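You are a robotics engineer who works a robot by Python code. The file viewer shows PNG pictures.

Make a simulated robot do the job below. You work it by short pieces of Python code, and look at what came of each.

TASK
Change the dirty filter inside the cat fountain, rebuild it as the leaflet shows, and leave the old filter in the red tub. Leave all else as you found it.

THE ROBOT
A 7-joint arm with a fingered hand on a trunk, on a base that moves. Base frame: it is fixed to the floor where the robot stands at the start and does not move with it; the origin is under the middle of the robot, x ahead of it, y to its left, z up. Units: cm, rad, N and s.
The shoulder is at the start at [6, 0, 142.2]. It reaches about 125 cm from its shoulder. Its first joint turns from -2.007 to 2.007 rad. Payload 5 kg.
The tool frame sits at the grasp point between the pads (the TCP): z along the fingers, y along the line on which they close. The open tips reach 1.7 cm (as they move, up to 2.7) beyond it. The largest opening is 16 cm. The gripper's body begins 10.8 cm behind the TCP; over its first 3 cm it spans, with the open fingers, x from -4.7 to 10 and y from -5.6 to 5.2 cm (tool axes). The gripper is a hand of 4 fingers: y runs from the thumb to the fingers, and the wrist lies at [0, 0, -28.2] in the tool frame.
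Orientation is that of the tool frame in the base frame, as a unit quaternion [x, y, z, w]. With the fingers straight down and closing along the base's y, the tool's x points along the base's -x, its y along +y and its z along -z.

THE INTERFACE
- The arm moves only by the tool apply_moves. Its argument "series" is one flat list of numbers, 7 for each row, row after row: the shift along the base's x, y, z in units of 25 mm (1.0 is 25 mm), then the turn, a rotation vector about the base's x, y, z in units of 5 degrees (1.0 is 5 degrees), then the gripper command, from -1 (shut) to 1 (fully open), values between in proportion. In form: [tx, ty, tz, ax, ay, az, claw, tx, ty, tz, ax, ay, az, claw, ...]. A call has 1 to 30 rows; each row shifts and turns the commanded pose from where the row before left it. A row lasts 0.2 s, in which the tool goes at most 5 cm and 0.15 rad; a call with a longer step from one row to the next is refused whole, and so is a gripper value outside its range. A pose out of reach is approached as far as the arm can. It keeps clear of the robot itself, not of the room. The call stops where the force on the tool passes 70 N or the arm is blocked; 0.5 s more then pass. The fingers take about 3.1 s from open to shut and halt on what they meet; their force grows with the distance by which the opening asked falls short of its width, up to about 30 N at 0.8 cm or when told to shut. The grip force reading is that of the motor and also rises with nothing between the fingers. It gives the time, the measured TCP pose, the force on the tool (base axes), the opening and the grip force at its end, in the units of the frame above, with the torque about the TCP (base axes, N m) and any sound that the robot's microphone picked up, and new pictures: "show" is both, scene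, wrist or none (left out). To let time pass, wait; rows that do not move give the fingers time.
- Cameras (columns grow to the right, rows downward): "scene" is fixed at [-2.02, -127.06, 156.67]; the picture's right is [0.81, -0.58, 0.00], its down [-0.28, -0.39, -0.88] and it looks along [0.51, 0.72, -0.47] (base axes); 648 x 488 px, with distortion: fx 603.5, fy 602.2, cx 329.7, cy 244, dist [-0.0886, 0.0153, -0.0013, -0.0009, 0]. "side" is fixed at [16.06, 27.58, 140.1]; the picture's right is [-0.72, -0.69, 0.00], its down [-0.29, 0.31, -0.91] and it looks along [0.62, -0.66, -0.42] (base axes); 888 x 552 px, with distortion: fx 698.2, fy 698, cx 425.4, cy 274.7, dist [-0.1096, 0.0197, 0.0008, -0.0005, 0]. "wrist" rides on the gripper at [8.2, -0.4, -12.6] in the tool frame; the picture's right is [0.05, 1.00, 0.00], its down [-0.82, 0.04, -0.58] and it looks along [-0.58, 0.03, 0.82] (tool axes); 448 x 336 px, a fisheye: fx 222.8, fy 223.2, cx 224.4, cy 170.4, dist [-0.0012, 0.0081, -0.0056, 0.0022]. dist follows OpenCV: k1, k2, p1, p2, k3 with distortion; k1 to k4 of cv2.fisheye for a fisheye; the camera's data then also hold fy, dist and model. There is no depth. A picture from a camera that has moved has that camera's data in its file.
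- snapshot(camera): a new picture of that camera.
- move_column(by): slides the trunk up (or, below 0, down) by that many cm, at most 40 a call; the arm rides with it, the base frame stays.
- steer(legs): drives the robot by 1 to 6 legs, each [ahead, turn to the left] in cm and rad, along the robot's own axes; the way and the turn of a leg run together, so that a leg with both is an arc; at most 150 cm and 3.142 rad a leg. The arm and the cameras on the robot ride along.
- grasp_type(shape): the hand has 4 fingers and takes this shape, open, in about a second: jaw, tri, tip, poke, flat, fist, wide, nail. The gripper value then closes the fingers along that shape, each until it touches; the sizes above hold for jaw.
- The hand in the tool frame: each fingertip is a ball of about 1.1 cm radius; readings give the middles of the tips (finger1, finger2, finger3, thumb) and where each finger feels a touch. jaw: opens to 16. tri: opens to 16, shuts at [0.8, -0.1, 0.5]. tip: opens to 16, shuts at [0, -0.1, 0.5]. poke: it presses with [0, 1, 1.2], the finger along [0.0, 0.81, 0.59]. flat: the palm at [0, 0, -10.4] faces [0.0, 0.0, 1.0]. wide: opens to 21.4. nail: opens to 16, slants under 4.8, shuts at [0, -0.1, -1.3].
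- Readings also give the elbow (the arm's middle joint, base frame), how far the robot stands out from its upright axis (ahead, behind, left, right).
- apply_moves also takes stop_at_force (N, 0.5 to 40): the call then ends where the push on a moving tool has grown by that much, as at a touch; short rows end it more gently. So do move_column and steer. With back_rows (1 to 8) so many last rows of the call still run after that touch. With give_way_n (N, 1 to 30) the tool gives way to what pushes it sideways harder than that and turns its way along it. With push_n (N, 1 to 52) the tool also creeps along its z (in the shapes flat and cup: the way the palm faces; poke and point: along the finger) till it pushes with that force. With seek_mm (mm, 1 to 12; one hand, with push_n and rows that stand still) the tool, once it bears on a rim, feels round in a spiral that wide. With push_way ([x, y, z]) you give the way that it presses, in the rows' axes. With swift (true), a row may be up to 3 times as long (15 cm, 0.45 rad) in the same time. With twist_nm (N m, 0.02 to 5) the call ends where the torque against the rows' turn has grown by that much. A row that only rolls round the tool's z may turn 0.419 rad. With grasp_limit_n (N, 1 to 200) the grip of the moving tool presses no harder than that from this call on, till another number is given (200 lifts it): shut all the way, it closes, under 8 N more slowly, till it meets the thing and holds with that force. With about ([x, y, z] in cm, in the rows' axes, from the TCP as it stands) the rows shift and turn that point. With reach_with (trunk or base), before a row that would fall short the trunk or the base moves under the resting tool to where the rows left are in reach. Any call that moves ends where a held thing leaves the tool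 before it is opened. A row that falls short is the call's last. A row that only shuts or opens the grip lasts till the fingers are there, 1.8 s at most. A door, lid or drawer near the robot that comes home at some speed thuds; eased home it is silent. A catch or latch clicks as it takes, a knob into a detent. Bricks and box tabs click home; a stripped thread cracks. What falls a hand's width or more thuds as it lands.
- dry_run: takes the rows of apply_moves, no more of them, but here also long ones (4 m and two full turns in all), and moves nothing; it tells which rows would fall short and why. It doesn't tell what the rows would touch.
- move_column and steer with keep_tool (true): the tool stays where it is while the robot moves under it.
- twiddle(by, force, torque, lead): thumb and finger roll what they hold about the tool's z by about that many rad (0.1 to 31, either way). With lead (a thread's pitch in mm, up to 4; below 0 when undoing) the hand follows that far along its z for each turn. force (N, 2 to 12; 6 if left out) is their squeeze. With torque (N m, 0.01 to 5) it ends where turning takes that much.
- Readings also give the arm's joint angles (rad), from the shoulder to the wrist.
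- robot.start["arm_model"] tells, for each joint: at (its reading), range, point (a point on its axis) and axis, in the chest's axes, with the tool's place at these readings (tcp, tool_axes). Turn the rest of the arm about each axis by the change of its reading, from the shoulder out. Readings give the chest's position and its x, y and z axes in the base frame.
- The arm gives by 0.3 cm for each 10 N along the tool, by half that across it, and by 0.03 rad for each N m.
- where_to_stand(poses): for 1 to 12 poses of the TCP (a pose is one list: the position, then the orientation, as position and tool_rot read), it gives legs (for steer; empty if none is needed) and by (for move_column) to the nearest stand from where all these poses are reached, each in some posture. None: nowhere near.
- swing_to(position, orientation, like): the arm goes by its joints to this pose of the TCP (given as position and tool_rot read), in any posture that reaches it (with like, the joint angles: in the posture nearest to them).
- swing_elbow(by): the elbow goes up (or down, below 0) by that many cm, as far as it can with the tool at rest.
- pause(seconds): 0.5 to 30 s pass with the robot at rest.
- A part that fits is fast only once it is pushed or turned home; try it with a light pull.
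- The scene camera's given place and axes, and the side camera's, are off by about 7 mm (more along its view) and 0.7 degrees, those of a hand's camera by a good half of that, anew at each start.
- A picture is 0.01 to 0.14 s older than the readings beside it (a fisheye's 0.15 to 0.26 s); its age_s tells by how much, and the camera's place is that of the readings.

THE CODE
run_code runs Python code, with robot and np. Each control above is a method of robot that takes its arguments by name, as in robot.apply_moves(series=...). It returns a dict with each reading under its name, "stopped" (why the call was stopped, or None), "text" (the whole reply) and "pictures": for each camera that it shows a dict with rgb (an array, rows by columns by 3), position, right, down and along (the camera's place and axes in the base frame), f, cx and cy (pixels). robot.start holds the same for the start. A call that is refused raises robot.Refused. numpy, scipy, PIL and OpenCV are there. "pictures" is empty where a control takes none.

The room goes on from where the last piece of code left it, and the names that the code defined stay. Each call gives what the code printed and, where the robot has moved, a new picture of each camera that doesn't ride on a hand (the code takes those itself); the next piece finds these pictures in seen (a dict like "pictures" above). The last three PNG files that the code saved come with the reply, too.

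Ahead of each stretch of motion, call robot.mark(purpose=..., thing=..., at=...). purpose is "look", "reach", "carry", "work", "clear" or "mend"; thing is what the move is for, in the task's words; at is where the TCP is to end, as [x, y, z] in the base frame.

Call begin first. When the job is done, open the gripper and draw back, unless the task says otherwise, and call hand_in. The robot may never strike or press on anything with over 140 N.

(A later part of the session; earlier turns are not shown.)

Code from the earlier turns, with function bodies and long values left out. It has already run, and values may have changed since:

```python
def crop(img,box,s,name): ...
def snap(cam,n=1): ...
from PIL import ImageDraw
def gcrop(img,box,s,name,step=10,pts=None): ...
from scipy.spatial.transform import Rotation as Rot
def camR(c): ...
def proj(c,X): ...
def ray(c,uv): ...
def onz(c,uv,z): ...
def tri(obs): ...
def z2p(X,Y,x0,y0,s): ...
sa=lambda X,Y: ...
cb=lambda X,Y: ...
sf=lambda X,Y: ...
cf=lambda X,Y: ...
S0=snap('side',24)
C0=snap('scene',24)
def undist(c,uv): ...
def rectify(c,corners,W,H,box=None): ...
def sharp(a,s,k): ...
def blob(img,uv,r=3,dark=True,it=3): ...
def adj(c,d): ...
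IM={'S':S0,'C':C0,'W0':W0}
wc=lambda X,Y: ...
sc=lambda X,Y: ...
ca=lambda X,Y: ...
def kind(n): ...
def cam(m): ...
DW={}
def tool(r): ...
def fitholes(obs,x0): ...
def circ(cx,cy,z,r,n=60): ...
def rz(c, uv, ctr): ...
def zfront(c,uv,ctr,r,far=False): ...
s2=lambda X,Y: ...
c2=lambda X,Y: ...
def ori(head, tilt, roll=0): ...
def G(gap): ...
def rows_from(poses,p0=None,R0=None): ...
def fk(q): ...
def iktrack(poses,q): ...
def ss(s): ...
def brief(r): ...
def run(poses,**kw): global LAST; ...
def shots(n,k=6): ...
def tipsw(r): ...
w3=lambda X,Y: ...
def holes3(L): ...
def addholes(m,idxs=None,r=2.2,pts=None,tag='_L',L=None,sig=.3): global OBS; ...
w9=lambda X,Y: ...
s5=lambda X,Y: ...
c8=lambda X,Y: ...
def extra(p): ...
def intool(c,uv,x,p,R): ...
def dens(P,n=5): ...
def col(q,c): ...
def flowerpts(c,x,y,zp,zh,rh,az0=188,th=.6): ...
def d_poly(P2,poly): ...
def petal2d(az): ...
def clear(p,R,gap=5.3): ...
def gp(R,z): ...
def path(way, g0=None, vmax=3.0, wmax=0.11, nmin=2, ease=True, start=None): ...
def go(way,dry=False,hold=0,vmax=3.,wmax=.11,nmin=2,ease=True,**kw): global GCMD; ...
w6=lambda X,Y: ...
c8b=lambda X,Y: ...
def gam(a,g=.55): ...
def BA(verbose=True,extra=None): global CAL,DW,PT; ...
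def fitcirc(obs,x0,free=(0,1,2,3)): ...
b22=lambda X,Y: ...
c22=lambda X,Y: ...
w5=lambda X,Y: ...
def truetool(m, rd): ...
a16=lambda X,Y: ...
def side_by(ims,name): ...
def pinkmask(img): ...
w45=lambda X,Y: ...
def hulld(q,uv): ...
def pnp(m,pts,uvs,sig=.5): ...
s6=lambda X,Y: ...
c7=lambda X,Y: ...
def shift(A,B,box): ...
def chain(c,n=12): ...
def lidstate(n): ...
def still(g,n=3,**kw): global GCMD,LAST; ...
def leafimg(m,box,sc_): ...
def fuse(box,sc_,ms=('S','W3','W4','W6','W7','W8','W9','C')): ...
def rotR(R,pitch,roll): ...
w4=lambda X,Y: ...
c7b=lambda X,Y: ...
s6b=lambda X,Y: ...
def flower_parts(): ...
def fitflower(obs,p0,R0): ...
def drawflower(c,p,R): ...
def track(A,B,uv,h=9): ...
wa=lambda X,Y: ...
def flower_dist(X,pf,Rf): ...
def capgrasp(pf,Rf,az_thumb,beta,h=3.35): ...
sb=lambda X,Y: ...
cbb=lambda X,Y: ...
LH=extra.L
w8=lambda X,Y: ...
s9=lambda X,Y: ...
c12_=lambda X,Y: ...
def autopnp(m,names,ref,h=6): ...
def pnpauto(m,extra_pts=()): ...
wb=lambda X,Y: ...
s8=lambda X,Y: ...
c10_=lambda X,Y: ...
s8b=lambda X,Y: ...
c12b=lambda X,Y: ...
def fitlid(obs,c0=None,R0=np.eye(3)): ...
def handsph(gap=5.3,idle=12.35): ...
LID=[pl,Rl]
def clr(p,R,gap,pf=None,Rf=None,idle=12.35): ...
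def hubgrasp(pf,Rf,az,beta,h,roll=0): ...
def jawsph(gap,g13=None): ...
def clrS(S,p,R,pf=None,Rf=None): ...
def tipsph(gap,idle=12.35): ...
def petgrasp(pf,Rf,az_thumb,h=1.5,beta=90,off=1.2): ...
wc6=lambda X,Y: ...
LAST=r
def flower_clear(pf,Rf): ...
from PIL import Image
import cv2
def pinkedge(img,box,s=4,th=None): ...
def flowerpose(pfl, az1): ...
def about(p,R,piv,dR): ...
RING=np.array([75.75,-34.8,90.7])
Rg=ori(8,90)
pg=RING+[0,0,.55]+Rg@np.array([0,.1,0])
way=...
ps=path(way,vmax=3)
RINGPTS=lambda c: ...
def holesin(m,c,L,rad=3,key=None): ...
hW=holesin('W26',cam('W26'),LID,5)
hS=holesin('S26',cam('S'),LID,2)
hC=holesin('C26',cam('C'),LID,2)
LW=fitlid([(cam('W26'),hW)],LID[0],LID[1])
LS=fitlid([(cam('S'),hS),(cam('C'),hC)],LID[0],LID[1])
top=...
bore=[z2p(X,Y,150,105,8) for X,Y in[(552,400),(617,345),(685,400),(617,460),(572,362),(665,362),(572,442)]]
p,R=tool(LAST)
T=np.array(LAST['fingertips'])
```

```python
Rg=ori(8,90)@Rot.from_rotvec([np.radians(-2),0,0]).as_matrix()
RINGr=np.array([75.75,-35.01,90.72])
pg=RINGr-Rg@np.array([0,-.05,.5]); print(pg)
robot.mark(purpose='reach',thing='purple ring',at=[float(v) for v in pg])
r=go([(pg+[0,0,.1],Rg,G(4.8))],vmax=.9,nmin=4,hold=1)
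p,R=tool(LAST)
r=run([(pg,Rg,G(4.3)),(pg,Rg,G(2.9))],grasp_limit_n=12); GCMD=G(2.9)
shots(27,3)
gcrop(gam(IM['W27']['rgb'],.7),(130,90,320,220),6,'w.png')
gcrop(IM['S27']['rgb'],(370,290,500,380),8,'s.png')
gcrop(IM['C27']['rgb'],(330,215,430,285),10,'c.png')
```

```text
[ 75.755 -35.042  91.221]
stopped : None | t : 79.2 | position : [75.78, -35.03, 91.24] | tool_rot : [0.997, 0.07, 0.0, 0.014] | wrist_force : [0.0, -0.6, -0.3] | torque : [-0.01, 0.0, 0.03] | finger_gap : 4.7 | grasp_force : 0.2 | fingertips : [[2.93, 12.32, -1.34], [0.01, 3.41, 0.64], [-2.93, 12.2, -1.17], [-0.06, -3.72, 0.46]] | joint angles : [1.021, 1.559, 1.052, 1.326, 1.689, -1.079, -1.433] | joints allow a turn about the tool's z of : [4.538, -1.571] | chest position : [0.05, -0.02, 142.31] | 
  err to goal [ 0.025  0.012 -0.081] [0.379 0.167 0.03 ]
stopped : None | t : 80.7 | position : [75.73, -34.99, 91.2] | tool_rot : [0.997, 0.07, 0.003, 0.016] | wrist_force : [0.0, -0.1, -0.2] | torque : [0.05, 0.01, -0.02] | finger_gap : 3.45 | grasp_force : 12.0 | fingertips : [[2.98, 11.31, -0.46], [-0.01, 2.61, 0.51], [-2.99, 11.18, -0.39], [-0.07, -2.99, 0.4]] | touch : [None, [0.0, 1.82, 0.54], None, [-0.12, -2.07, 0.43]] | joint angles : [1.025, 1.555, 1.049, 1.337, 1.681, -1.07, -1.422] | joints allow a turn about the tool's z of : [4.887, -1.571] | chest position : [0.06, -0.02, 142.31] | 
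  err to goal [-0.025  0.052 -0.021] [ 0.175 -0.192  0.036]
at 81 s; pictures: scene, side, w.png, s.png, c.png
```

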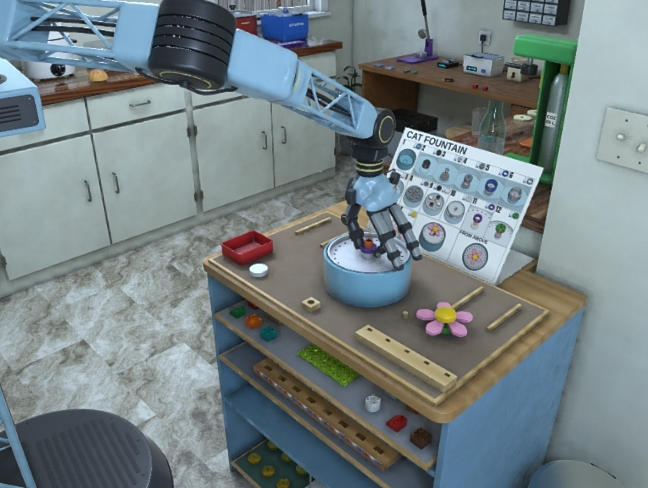

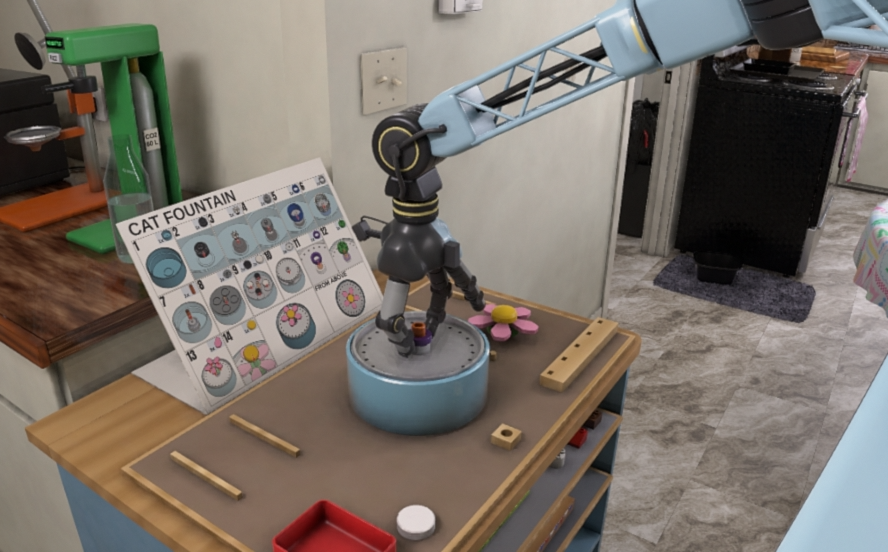

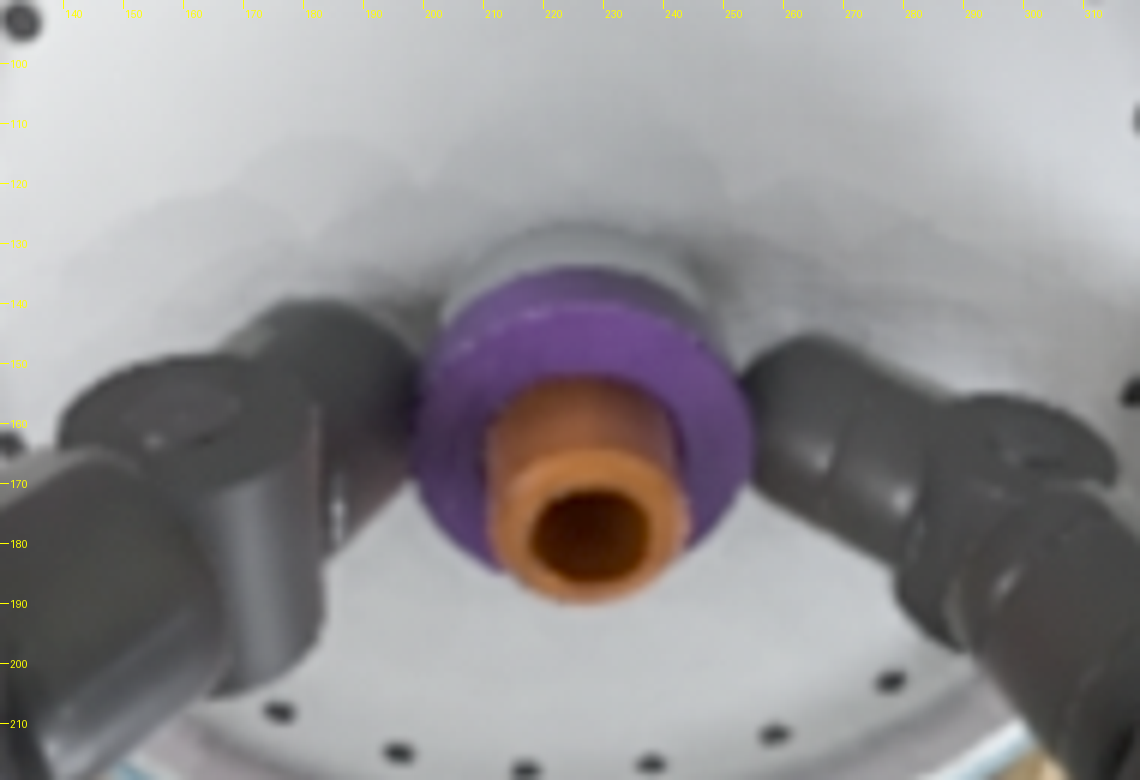

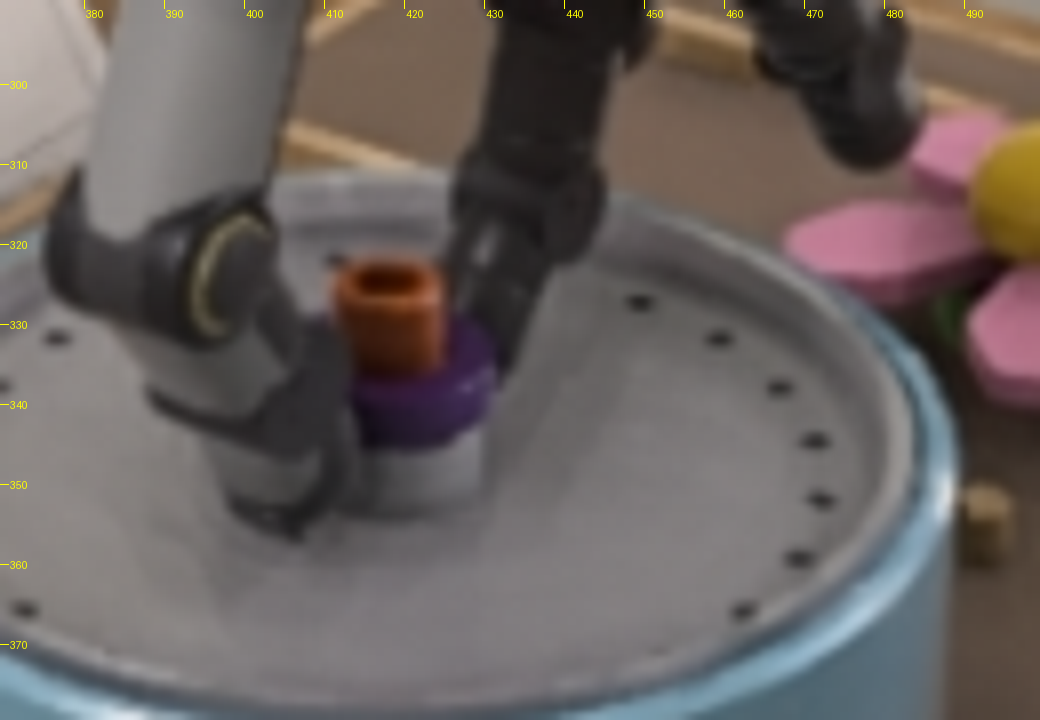

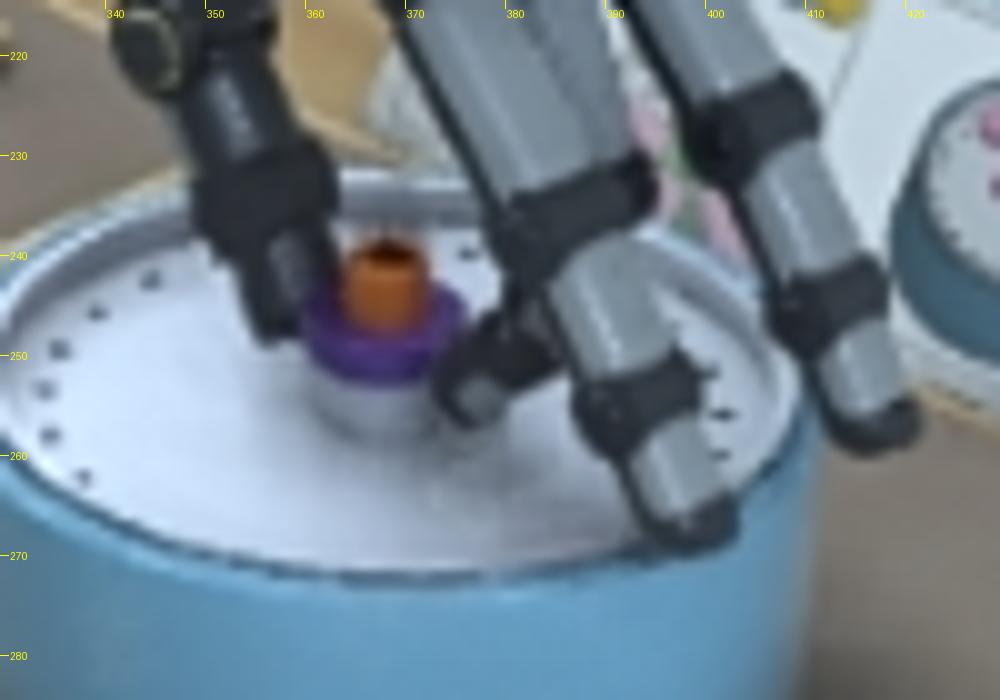

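```python
p,R=tool(LAST)
robot.mark(purpose='work',thing='purple ring',at=[float(p[0]),float(p[1]),float(p[2]+3.5)])
r=run([(p+[0,0,dz],R,GCMD) for dz in(.15,.35,.6,.85,.85,.85)],stop_at_force=10)
print(r['text'].split('\n')[-1])
shots(28,3)
gcrop(gam(IM['W28']['rgb'],.7),(130,90,320,220),6,'w.png')
gcrop(IM['S28']['rgb'],(370,290,500,380),8,'s.png')
gcrop(IM['C28']['rgb'],(330,215,430,285),10,'c.png')
```

```text
stopped : None | t : 82.0 | position : [75.72, -34.97, 91.83] | tool_rot : [0.997, 0.069, 0.003, 0.017] | wrist_force : [0.0, 0.2, -3.7] | mean force : [0.03, -0.16, -3.08] | torque : [0.01, 0.03, -0.04] | finger_gap : 3.38 | grasp_force : 12.6 | fingertips : [[2.99, 9.43, 0.39], [-0.01, 2.61, 0.51], [-3.0, 9.73, 0.34], [-0.07, -2.99, 0.4]] | touch : [None, [0.06, 1.85, 0.65], None, [-0.22, -2.01, 0.39]] | joint angles : [1.03, 1.548, 1.061, 1.346, 1.681, -1.082, -1.419] | joints allow a turn about the tool's z of : [4.887, -1.571] | chest position : [-0.01, -0.07, 142.06] | 
  err to goal [-0.01  0.02 -0.22] [-0.114 -0.01  -0.115]
chest axes: [[1.0, 0.0, -0.0003], [0.0, 1.0, 0.0003], [0.0003, -0.0003, 1.0]]
at 82 s; pictures: scene, side, w.png, s.png, c.png
```

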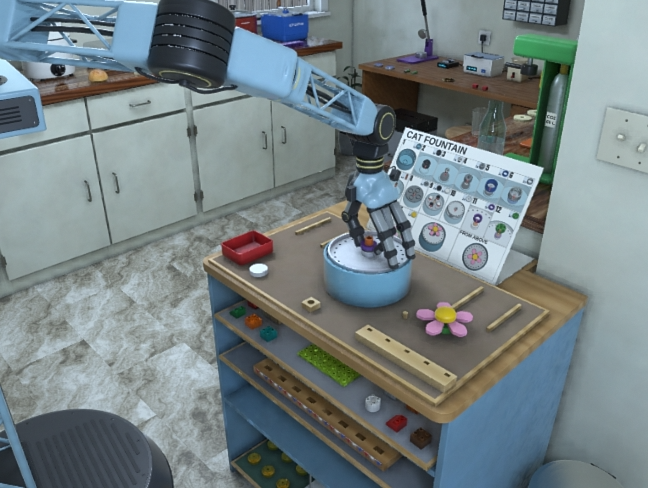

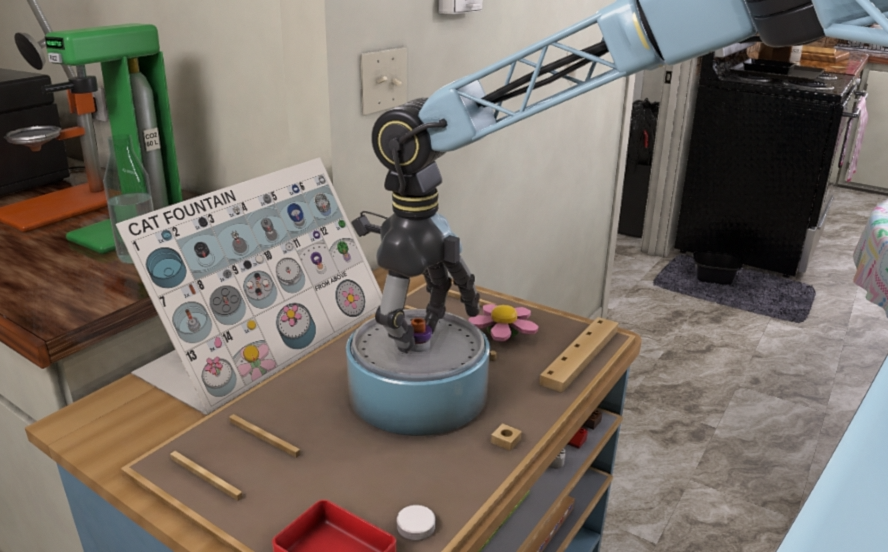

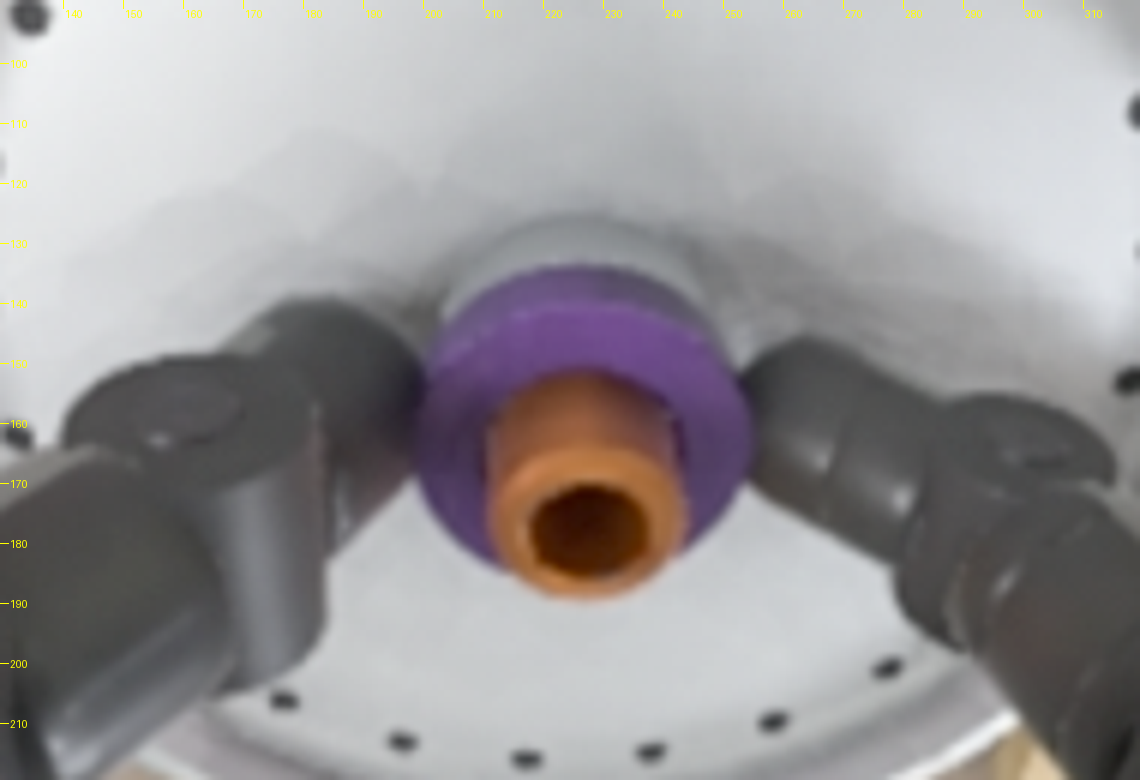

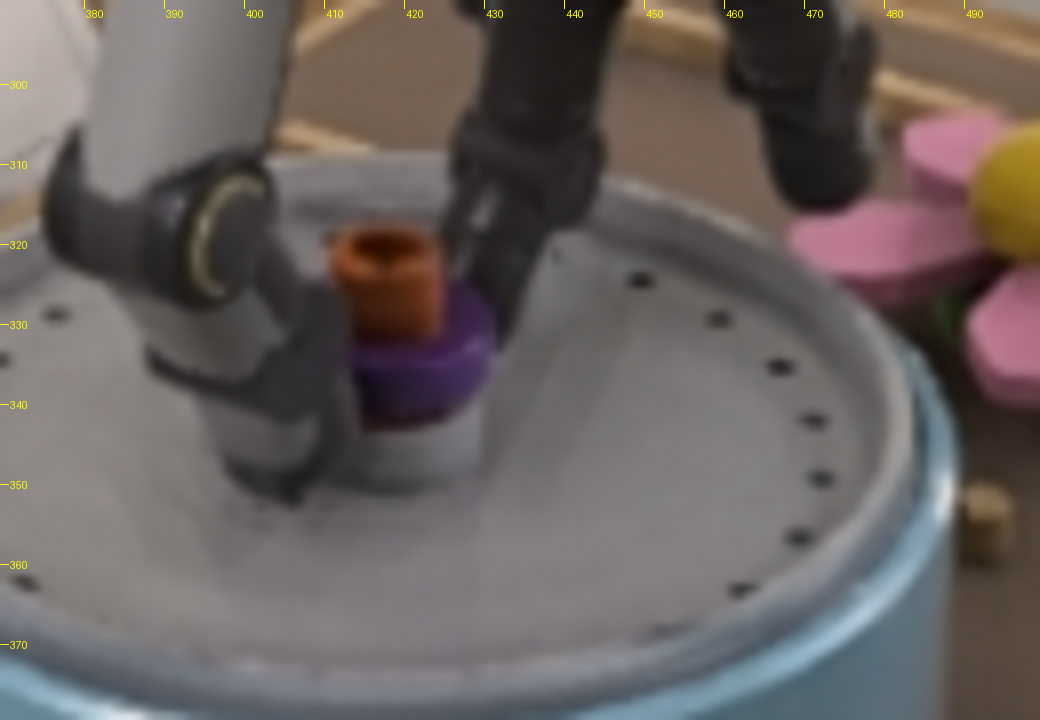

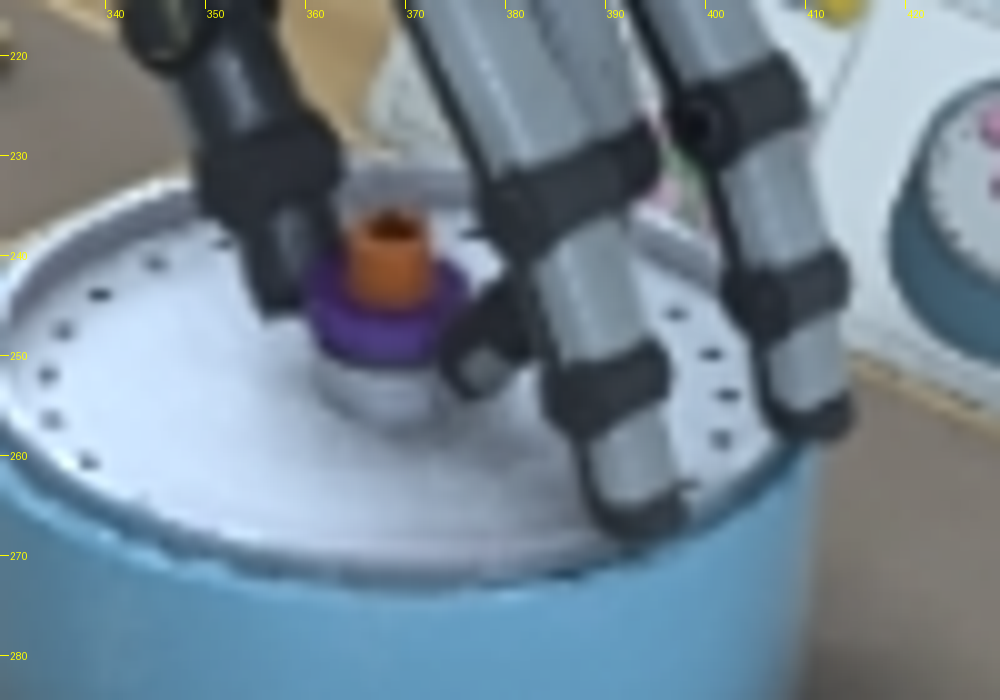

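```python
p,R=tool(LAST)
robot.mark(purpose='mend',thing='pump and pipe',at=[75.78,-34.99,91.0])
tgt=np.array([75.78,-34.98,0])
ps=[(np.r_[p[:2]+(tgt[:2]-p[:2])*min(1,(i+1)/2),z],R,GCMD) for i,z in enumerate([91.55,91.3,91.15,91.0,90.9,90.8,90.7,90.6,90.5])]
r=run(ps,stop_at_force=13)
print(r['text'].split('\n')[-2:])
shots(29,3)
gcrop(gam(IM['W29']['rgb'],.7),(130,90,320,220),6,'w.png')
gcrop(IM['S29']['rgb'],(370,290,500,380),8,'s.png')
gcrop(IM['C29']['rgb'],(330,215,430,285),10,'c.png')
```

```text
stopped : None | t : 84.2 | position : [75.88, -34.97, 90.87] | tool_rot : [0.997, 0.069, 0.004, 0.017] | wrist_force : [-0.4, 1.2, 6.2] | torque : [-0.02, 0.01, 0.02] | finger_gap : 3.38 | grasp_force : 12.1 | fingertips : [[2.99, 9.43, 0.39], [-0.01, 2.61, 0.51], [-3.0, 9.73, 0.34], [-0.06, -2.87, 0.47]] | touch : [[3.0, 9.37, 1.38], [-0.02, 1.81, 0.65], None, [-0.15, -2.02, 0.35]] | joint angles : [1.025, 1.56, 1.054, 1.333, 1.676, -1.073, -1.421] | joints allow a turn about the tool's z of : [4.887, -1.571] | chest position : [-0.06, -0.03, 142.07] | 
  err to goal [0.1  0.01 0.37] [ 0.008 -0.114  0.002]
['chest position: [-0.06, -0.03, 142.07]', 'chest axes: [[1.0, 0.0, 0.0002], [0.0, 1.0, 0.0], [-0.0002, 0.0, 1.0]]']
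at 84 s; pictures: scene, side, w.png, s.png, c.png
```

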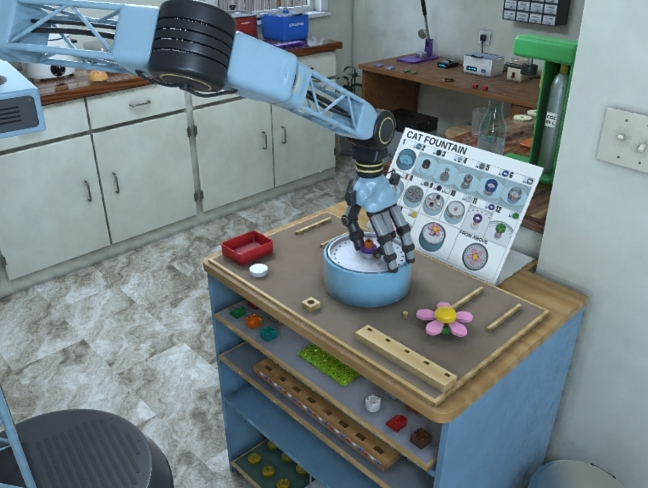

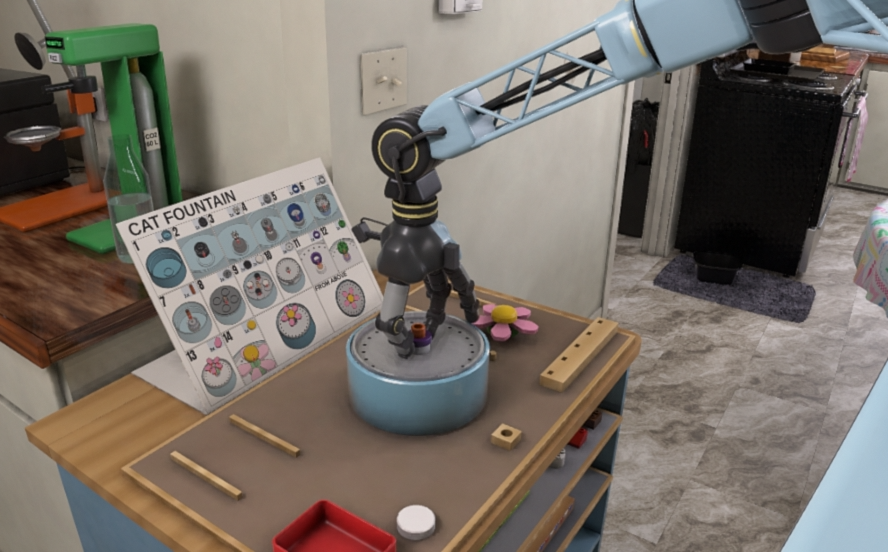

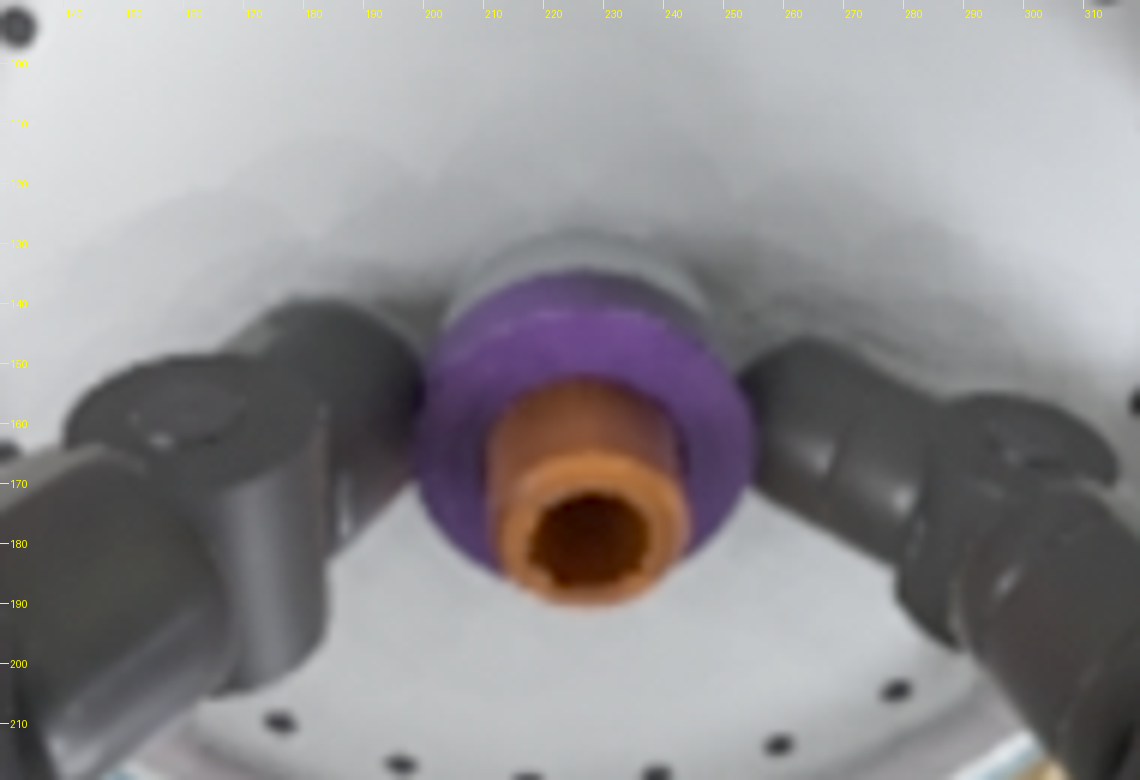

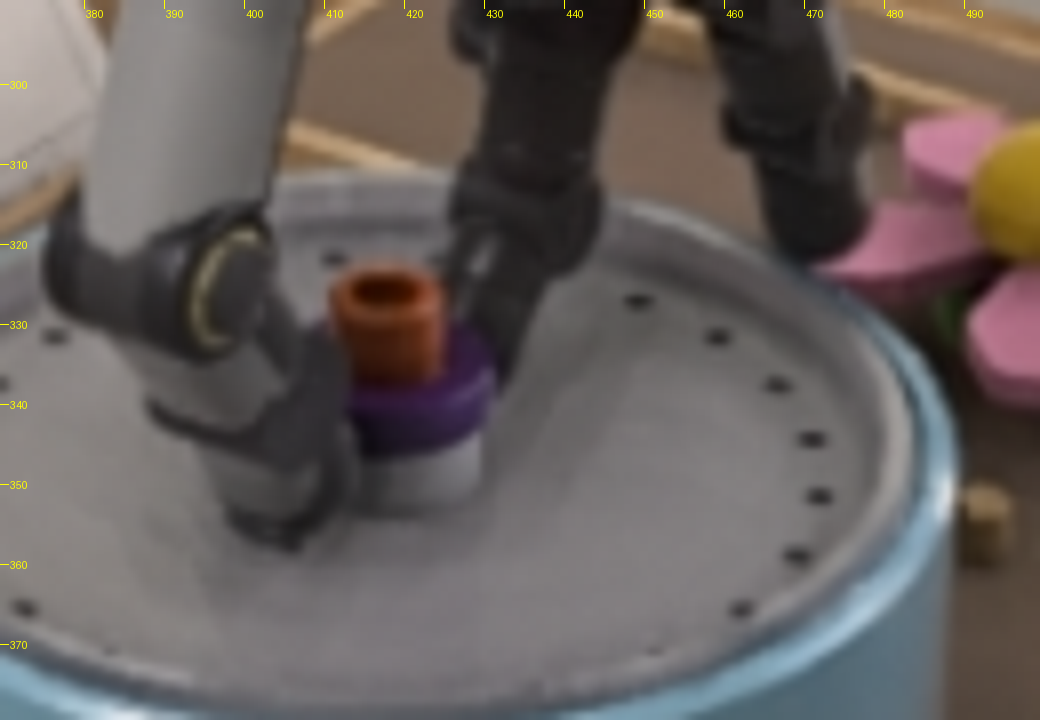

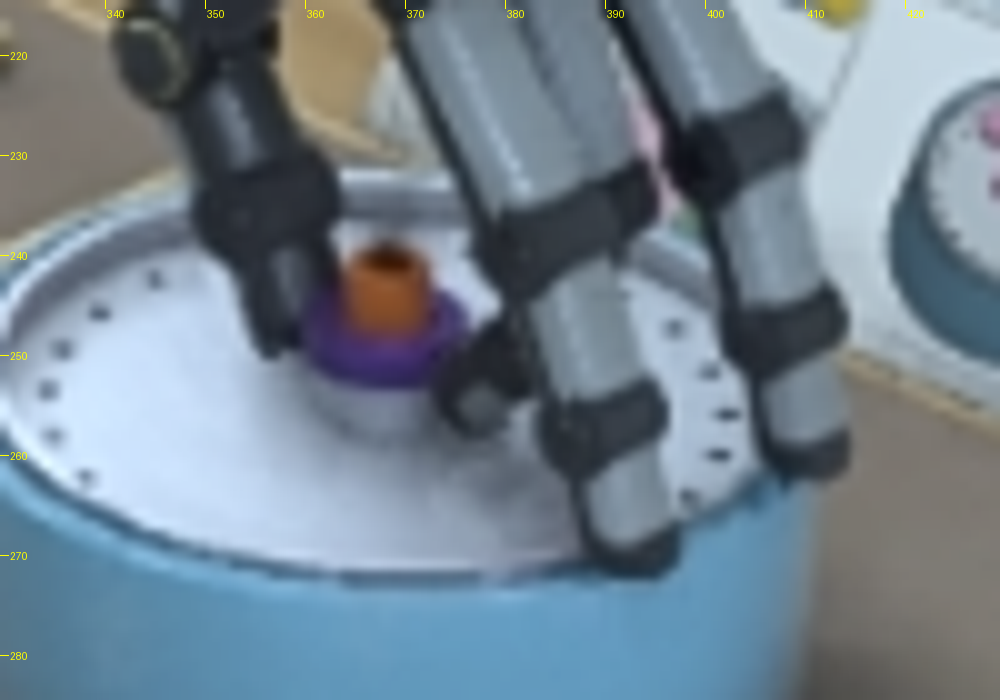

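```python
lidstate(26); lidstate(28); lidstate(29)
ims=[gcrop(gam(I,.8),(398,315,438,360),9,None,step=5) for I in(S0['rgb'],IM['S26']['rgb'],IM['S29']['rgb'])]; side_by(ims,'s.png')
ims=[gcrop(gam(I,.8),(355,232,383,262),13,None,step=5) for I in(C0['rgb'],IM['C26']['rgb'],IM['C29']['rgb'])]; side_by(ims,'c.png')
ws=[k for k in IM if k[0]=='W' and k[1:].isdigit()][:24]
sheet=Image.new('RGB',(224*6,168*4))
for i,k in enumerate(ws):
    im=Image.fromarray(IM[k]['rgb']).resize((224,168)); ImageDraw.Draw(im).text((3,3),k,fill=(255,255,0)); sheet.paste(im,(224*(i%6),168*(i//6)))
sheet.save('w.png')
```

```text
bowl (array([-0.02, -0.01], dtype=float32), 0.999)
S [[1.5, -1.2], [0.8, -1.6], [0.4, -1.7], [-0.4, -1.3]]
C [[2.2, -1.4], [-1.6, -2.0], [-0.7, 1.8], [-0.1, 0.4], [0.9, -2.4]]
bowl (array([-0.05, -0.01], dtype=float32), 0.999)
S [[-3.3, 2.1], [-0.5, 2.4], [2.6, 2.5], [-0.3, -4.5]]
C [[1.4, -1.8], [-1.1, 3.3], [1.1, -1.0], [0.9, -1.0], [0.8, -0.8]]
bowl (array([-0.06,  0.  ], dtype=float32), 0.999)
S [[1.2, -1.5], [0.6, -1.8], [0.1, -1.9], [-0.7, -1.8]]
C [[1.2, -2.5], [1.4, 0.6], [2.8, -0.8], [1.2, 0.9], [0.5, 0.7]]
at 84 s; pictures: s.png, c.png, w.png
```

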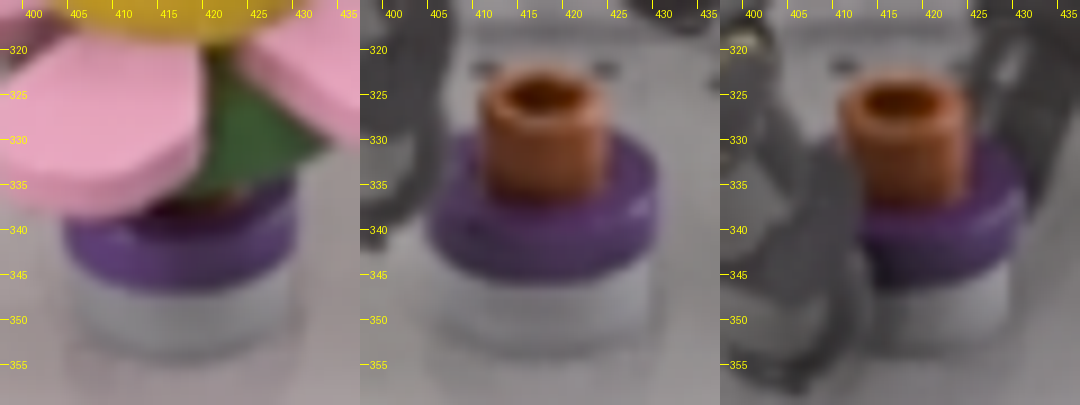

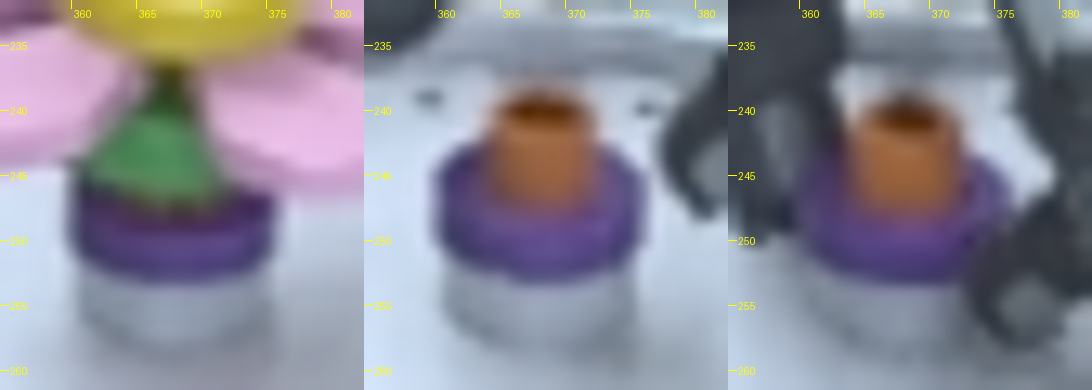

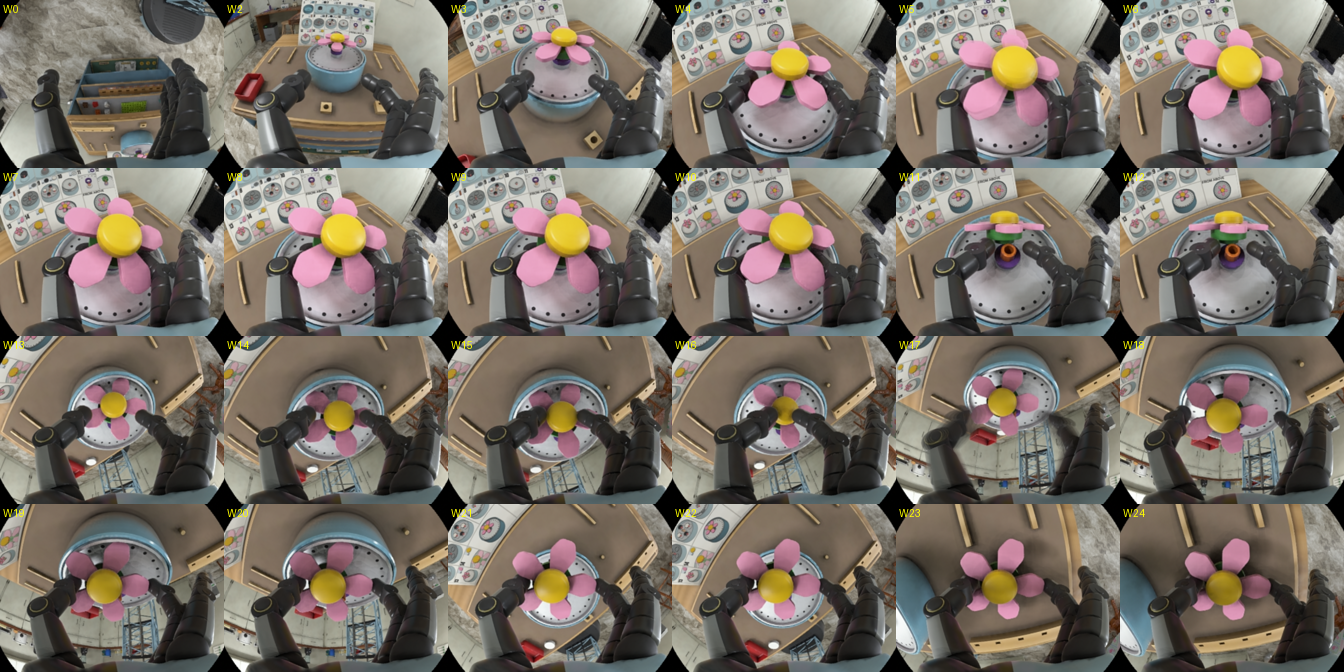

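```python
print(PT['leafTL'],PT['leafTR'])
TL=PT['leafTL']; TR=PT['leafTR']; BLp=onz(cam('S'),z2p(385,1055,110,150,4),80.3); print(BLp)
BLp,_=tri([(cam('S'),z2p(385,1055,110,150,4))]+[(cam('S'),z2p(385,1055,110,150,4))]) if False else (BLp,0)
u=TR-TL; v=BLp-TL; v=v-u*(v@u)/(u@u); print(np.linalg.norm(u),np.linalg.norm(v))
def rect(m,c,box=(0,0,1,1),W=1300):
    H=int(W*np.linalg.norm(v)*(box[3]-box[1])/np.linalg.norm(u)/(box[2]-box[0]))
    a,b=np.meshgrid(np.linspace(box[0],box[2],W),np.linspace(box[1],box[3],H))
    q=proj(c,TL+a.reshape(-1,1)*u+b.reshape(-1,1)*v).astype(np.float32).reshape(H,W,2)
    return cv2.remap(IM[m]['rgb'],q[...,0],q[...,1],cv2.INTER_LANCZOS4)
Image.fromarray(rect('W4',cam('W4'))).save('a.png')
acc=np.mean([IM['S%d'%i]['rgb'].astype(float) for i in (23,24,25)],0); IM['Sacc']=dict(IM['S24'],rgb=acc.astype(np.uint8))
Image.fromarray(rect('Sacc',cam('S'))).save('b.png')
Image.fromarray(rect('W10',cam('W10'))).save('c.png')
```

```text
[109.497  -8.632 106.485] [115.469 -50.208 106.477]
[ 95.071 -10.712  80.3  ]
42.002634673910734 29.968010160642798
at 84 s; pictures: a.png, b.png, c.png
```

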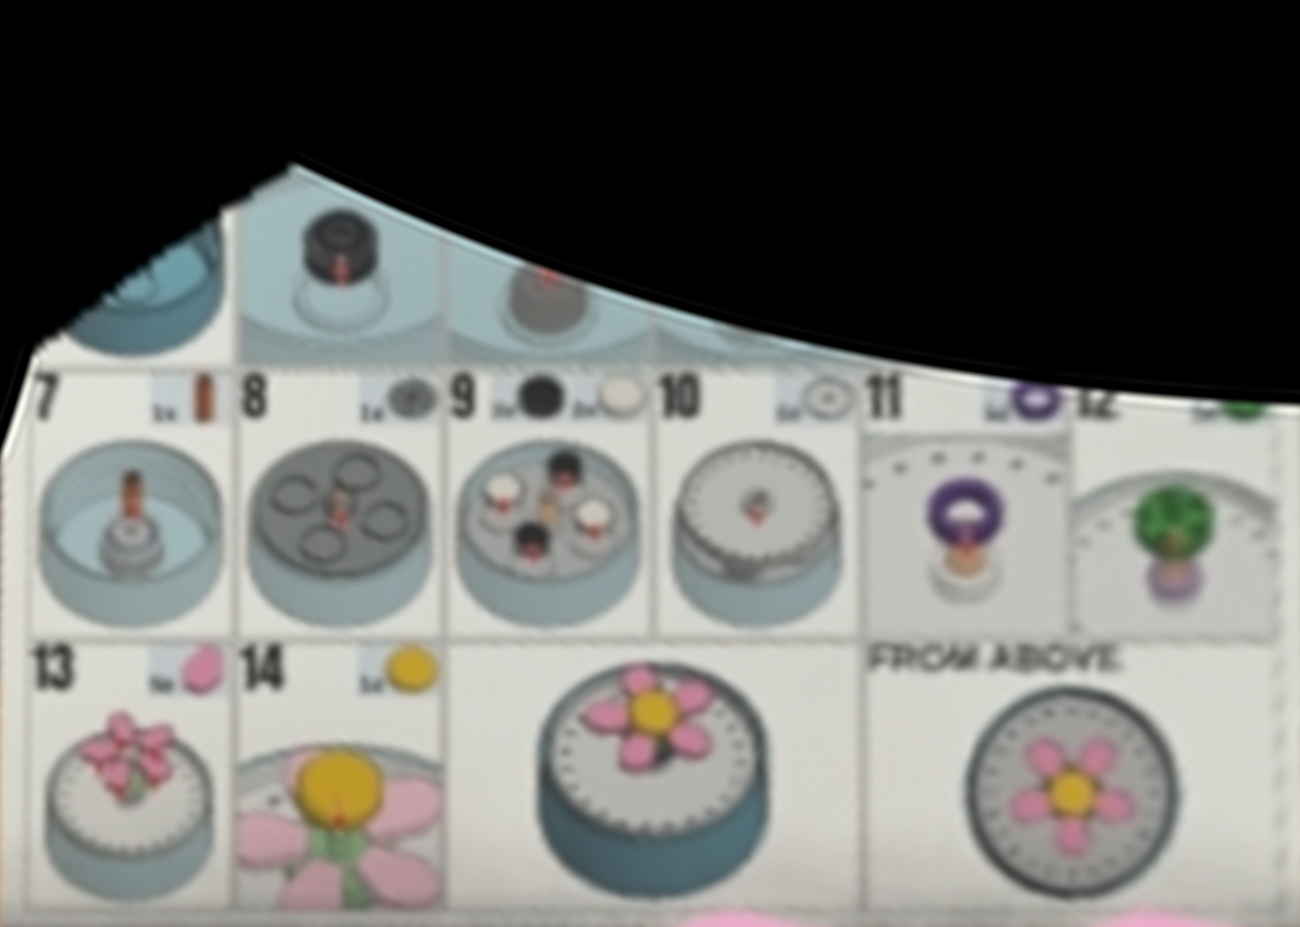

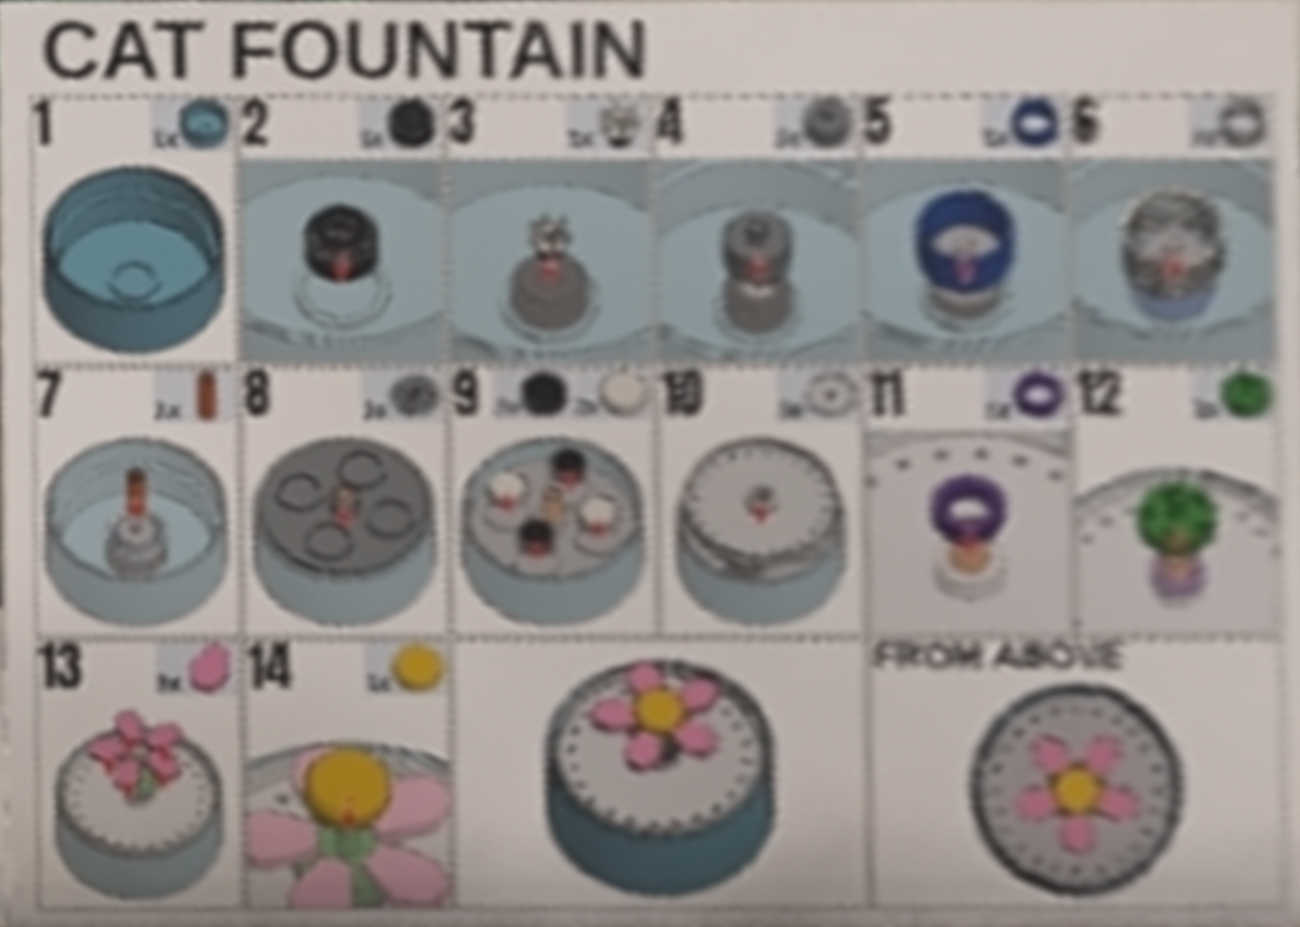

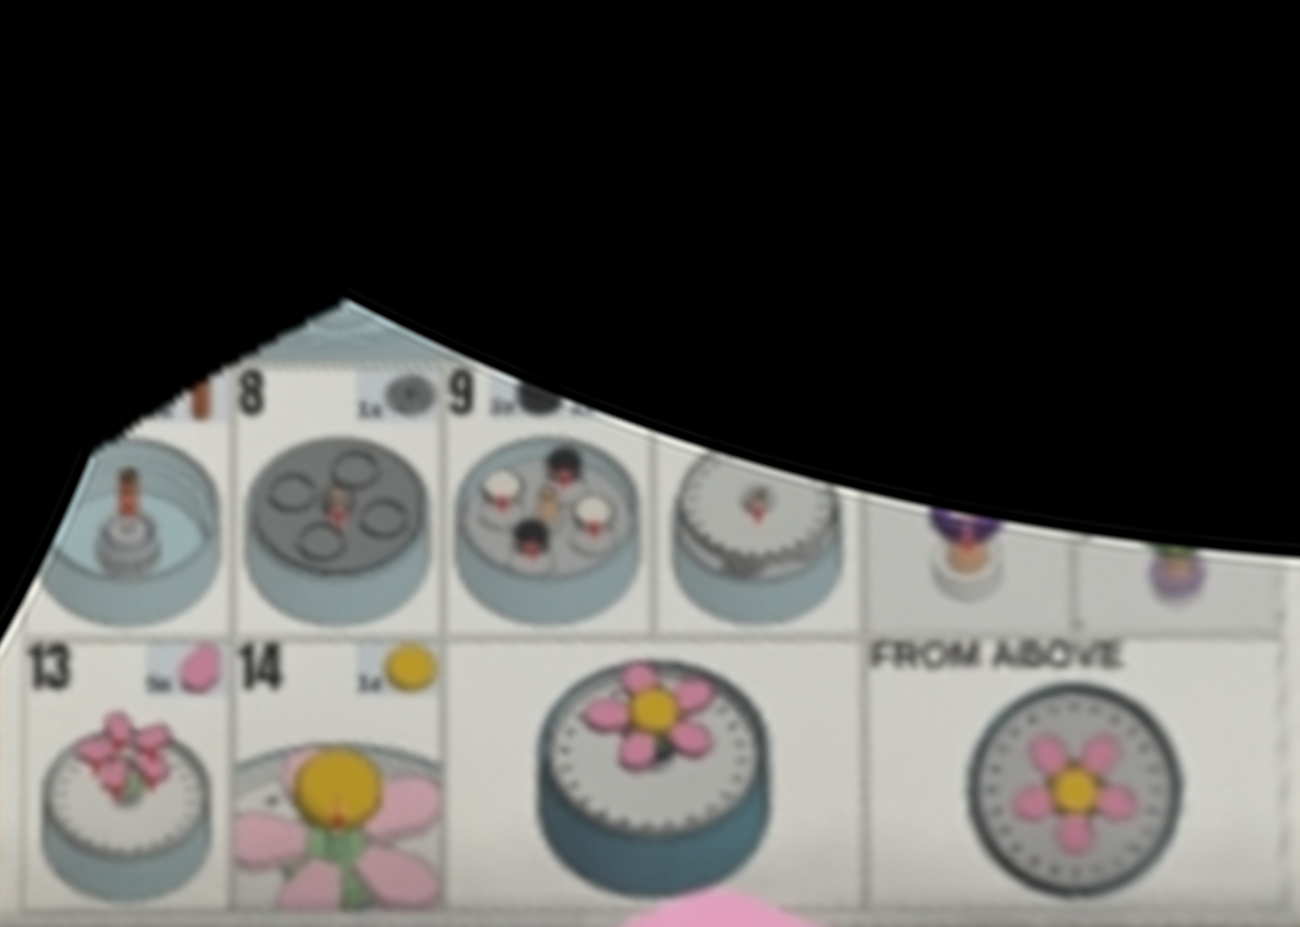

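```python
p,R=tool(LAST)
Rv=ori(8,90)
robot.mark(purpose='mend',thing='pump and pipe',at=[75.8,-35.0,94.4])
r=run([(p+[0,0,.15],R,GCMD),(p+[0,0,.15],R,G(4.5))]); GCMD=G(4.5)
q=np.array([75.8,-35.0,95.2])
r=go([(q-[0,0,1.6],Rv,G(4.2)),(q,Rv,G(2.6))],vmax=1.2,nmin=4)
r=still(G(0.1),1)
shots(30,3)
gcrop(gam(IM['W30']['rgb'],.7),(130,90,320,220),6,'w.png')
gcrop(IM['S30']['rgb'],(370,280,500,370),8,'s.png')
gcrop(IM['C30']['rgb'],(330,205,430,275),10,'c.png'); lidstate(30)
```

```text
stopped : None | t : 85.7 | position : [75.88, -35.0, 90.82] | tool_rot : [0.997, 0.07, 0.003, 0.018] | wrist_force : [0.7, -0.1, 2.1] | torque : [-0.08, -0.03, 0.02] | finger_gap : 4.62 | grasp_force : 0.1 | fingertips : [[2.99, 9.43, 0.39], [0.0, 3.13, 0.67], [-3.0, 9.73, 0.34], [0.03, -3.6, 0.46]] | touch : [[2.98, 9.46, 1.44], None, None, [-0.31, -3.97, 1.83]] | joint angles : [1.025, 1.56, 1.052, 1.335, 1.674, -1.072, -1.421] | joints allow a turn about the tool's z of : [4.887, -1.571] | chest position : [-0.04, -0.05, 142.07] | 
  err to goal [ 0.   -0.03 -0.2 ] [-0.123  0.108  0.112]
stopped : None | t : 87.1 | position : [75.75, -35.03, 95.15] | tool_rot : [0.998, 0.07, -0.001, 0.003] | wrist_force : [0.2, 0.3, 0.5] | torque : [-0.04, -0.02, -0.02] | finger_gap : 3.0 | grasp_force : 0.0 | fingertips : [[2.97, 12.36, -1.46], [0.02, 2.41, 0.56], [-2.96, 12.6, -1.52], [0.03, -2.93, 0.41]] | joint angles : [1.045, 1.513, 1.091, 1.358, 1.737, -1.121, -1.45] | joints allow a turn about the tool's z of : [4.887, -1.396] | chest position : [-0.03, -0.06, 142.06] | 
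  err to goal [-0.05 -0.03 -0.05] [-0.351  0.09   0.024]
stopped : None | t : 88.8 | position : [75.74, -35.05, 95.15] | tool_rot : [0.998, 0.07, -0.001, 0.003] | wrist_force : [0.2, 0.4, 0.3] | mean force : [0.27, 0.09, 0.07] | torque : [0.0, 0.04, 0.01] | finger_gap : 0.0 | grasp_force : 12.6 | fingertips : [[2.99, 12.13, -1.23], [0.08, 0.71, 0.58], [-2.88, 12.28, -1.24], [0.0, -1.19, 0.4]] | joint angles : [1.045, 1.513, 1.091, 1.356, 1.737, -1.121, -1.452] | joints allow a turn about the tool's z of : [4.887, -1.396] | chest position : [-0.03, -0.06, 142.07] | 
bowl (array([-0.02,  0.01], dtype=float32), 0.999)
S [[1.2, -1.5], [0.6, -1.8], [0.1, -1.9], [-0.7, -1.8]]
C [[1.7, 0.5], [2.0, -1.4], [1.4, -0.5], [1.2, -0.8], [0.6, 0.8]]
at 89 s; pictures: scene, side, w.png, s.png, c.png
```

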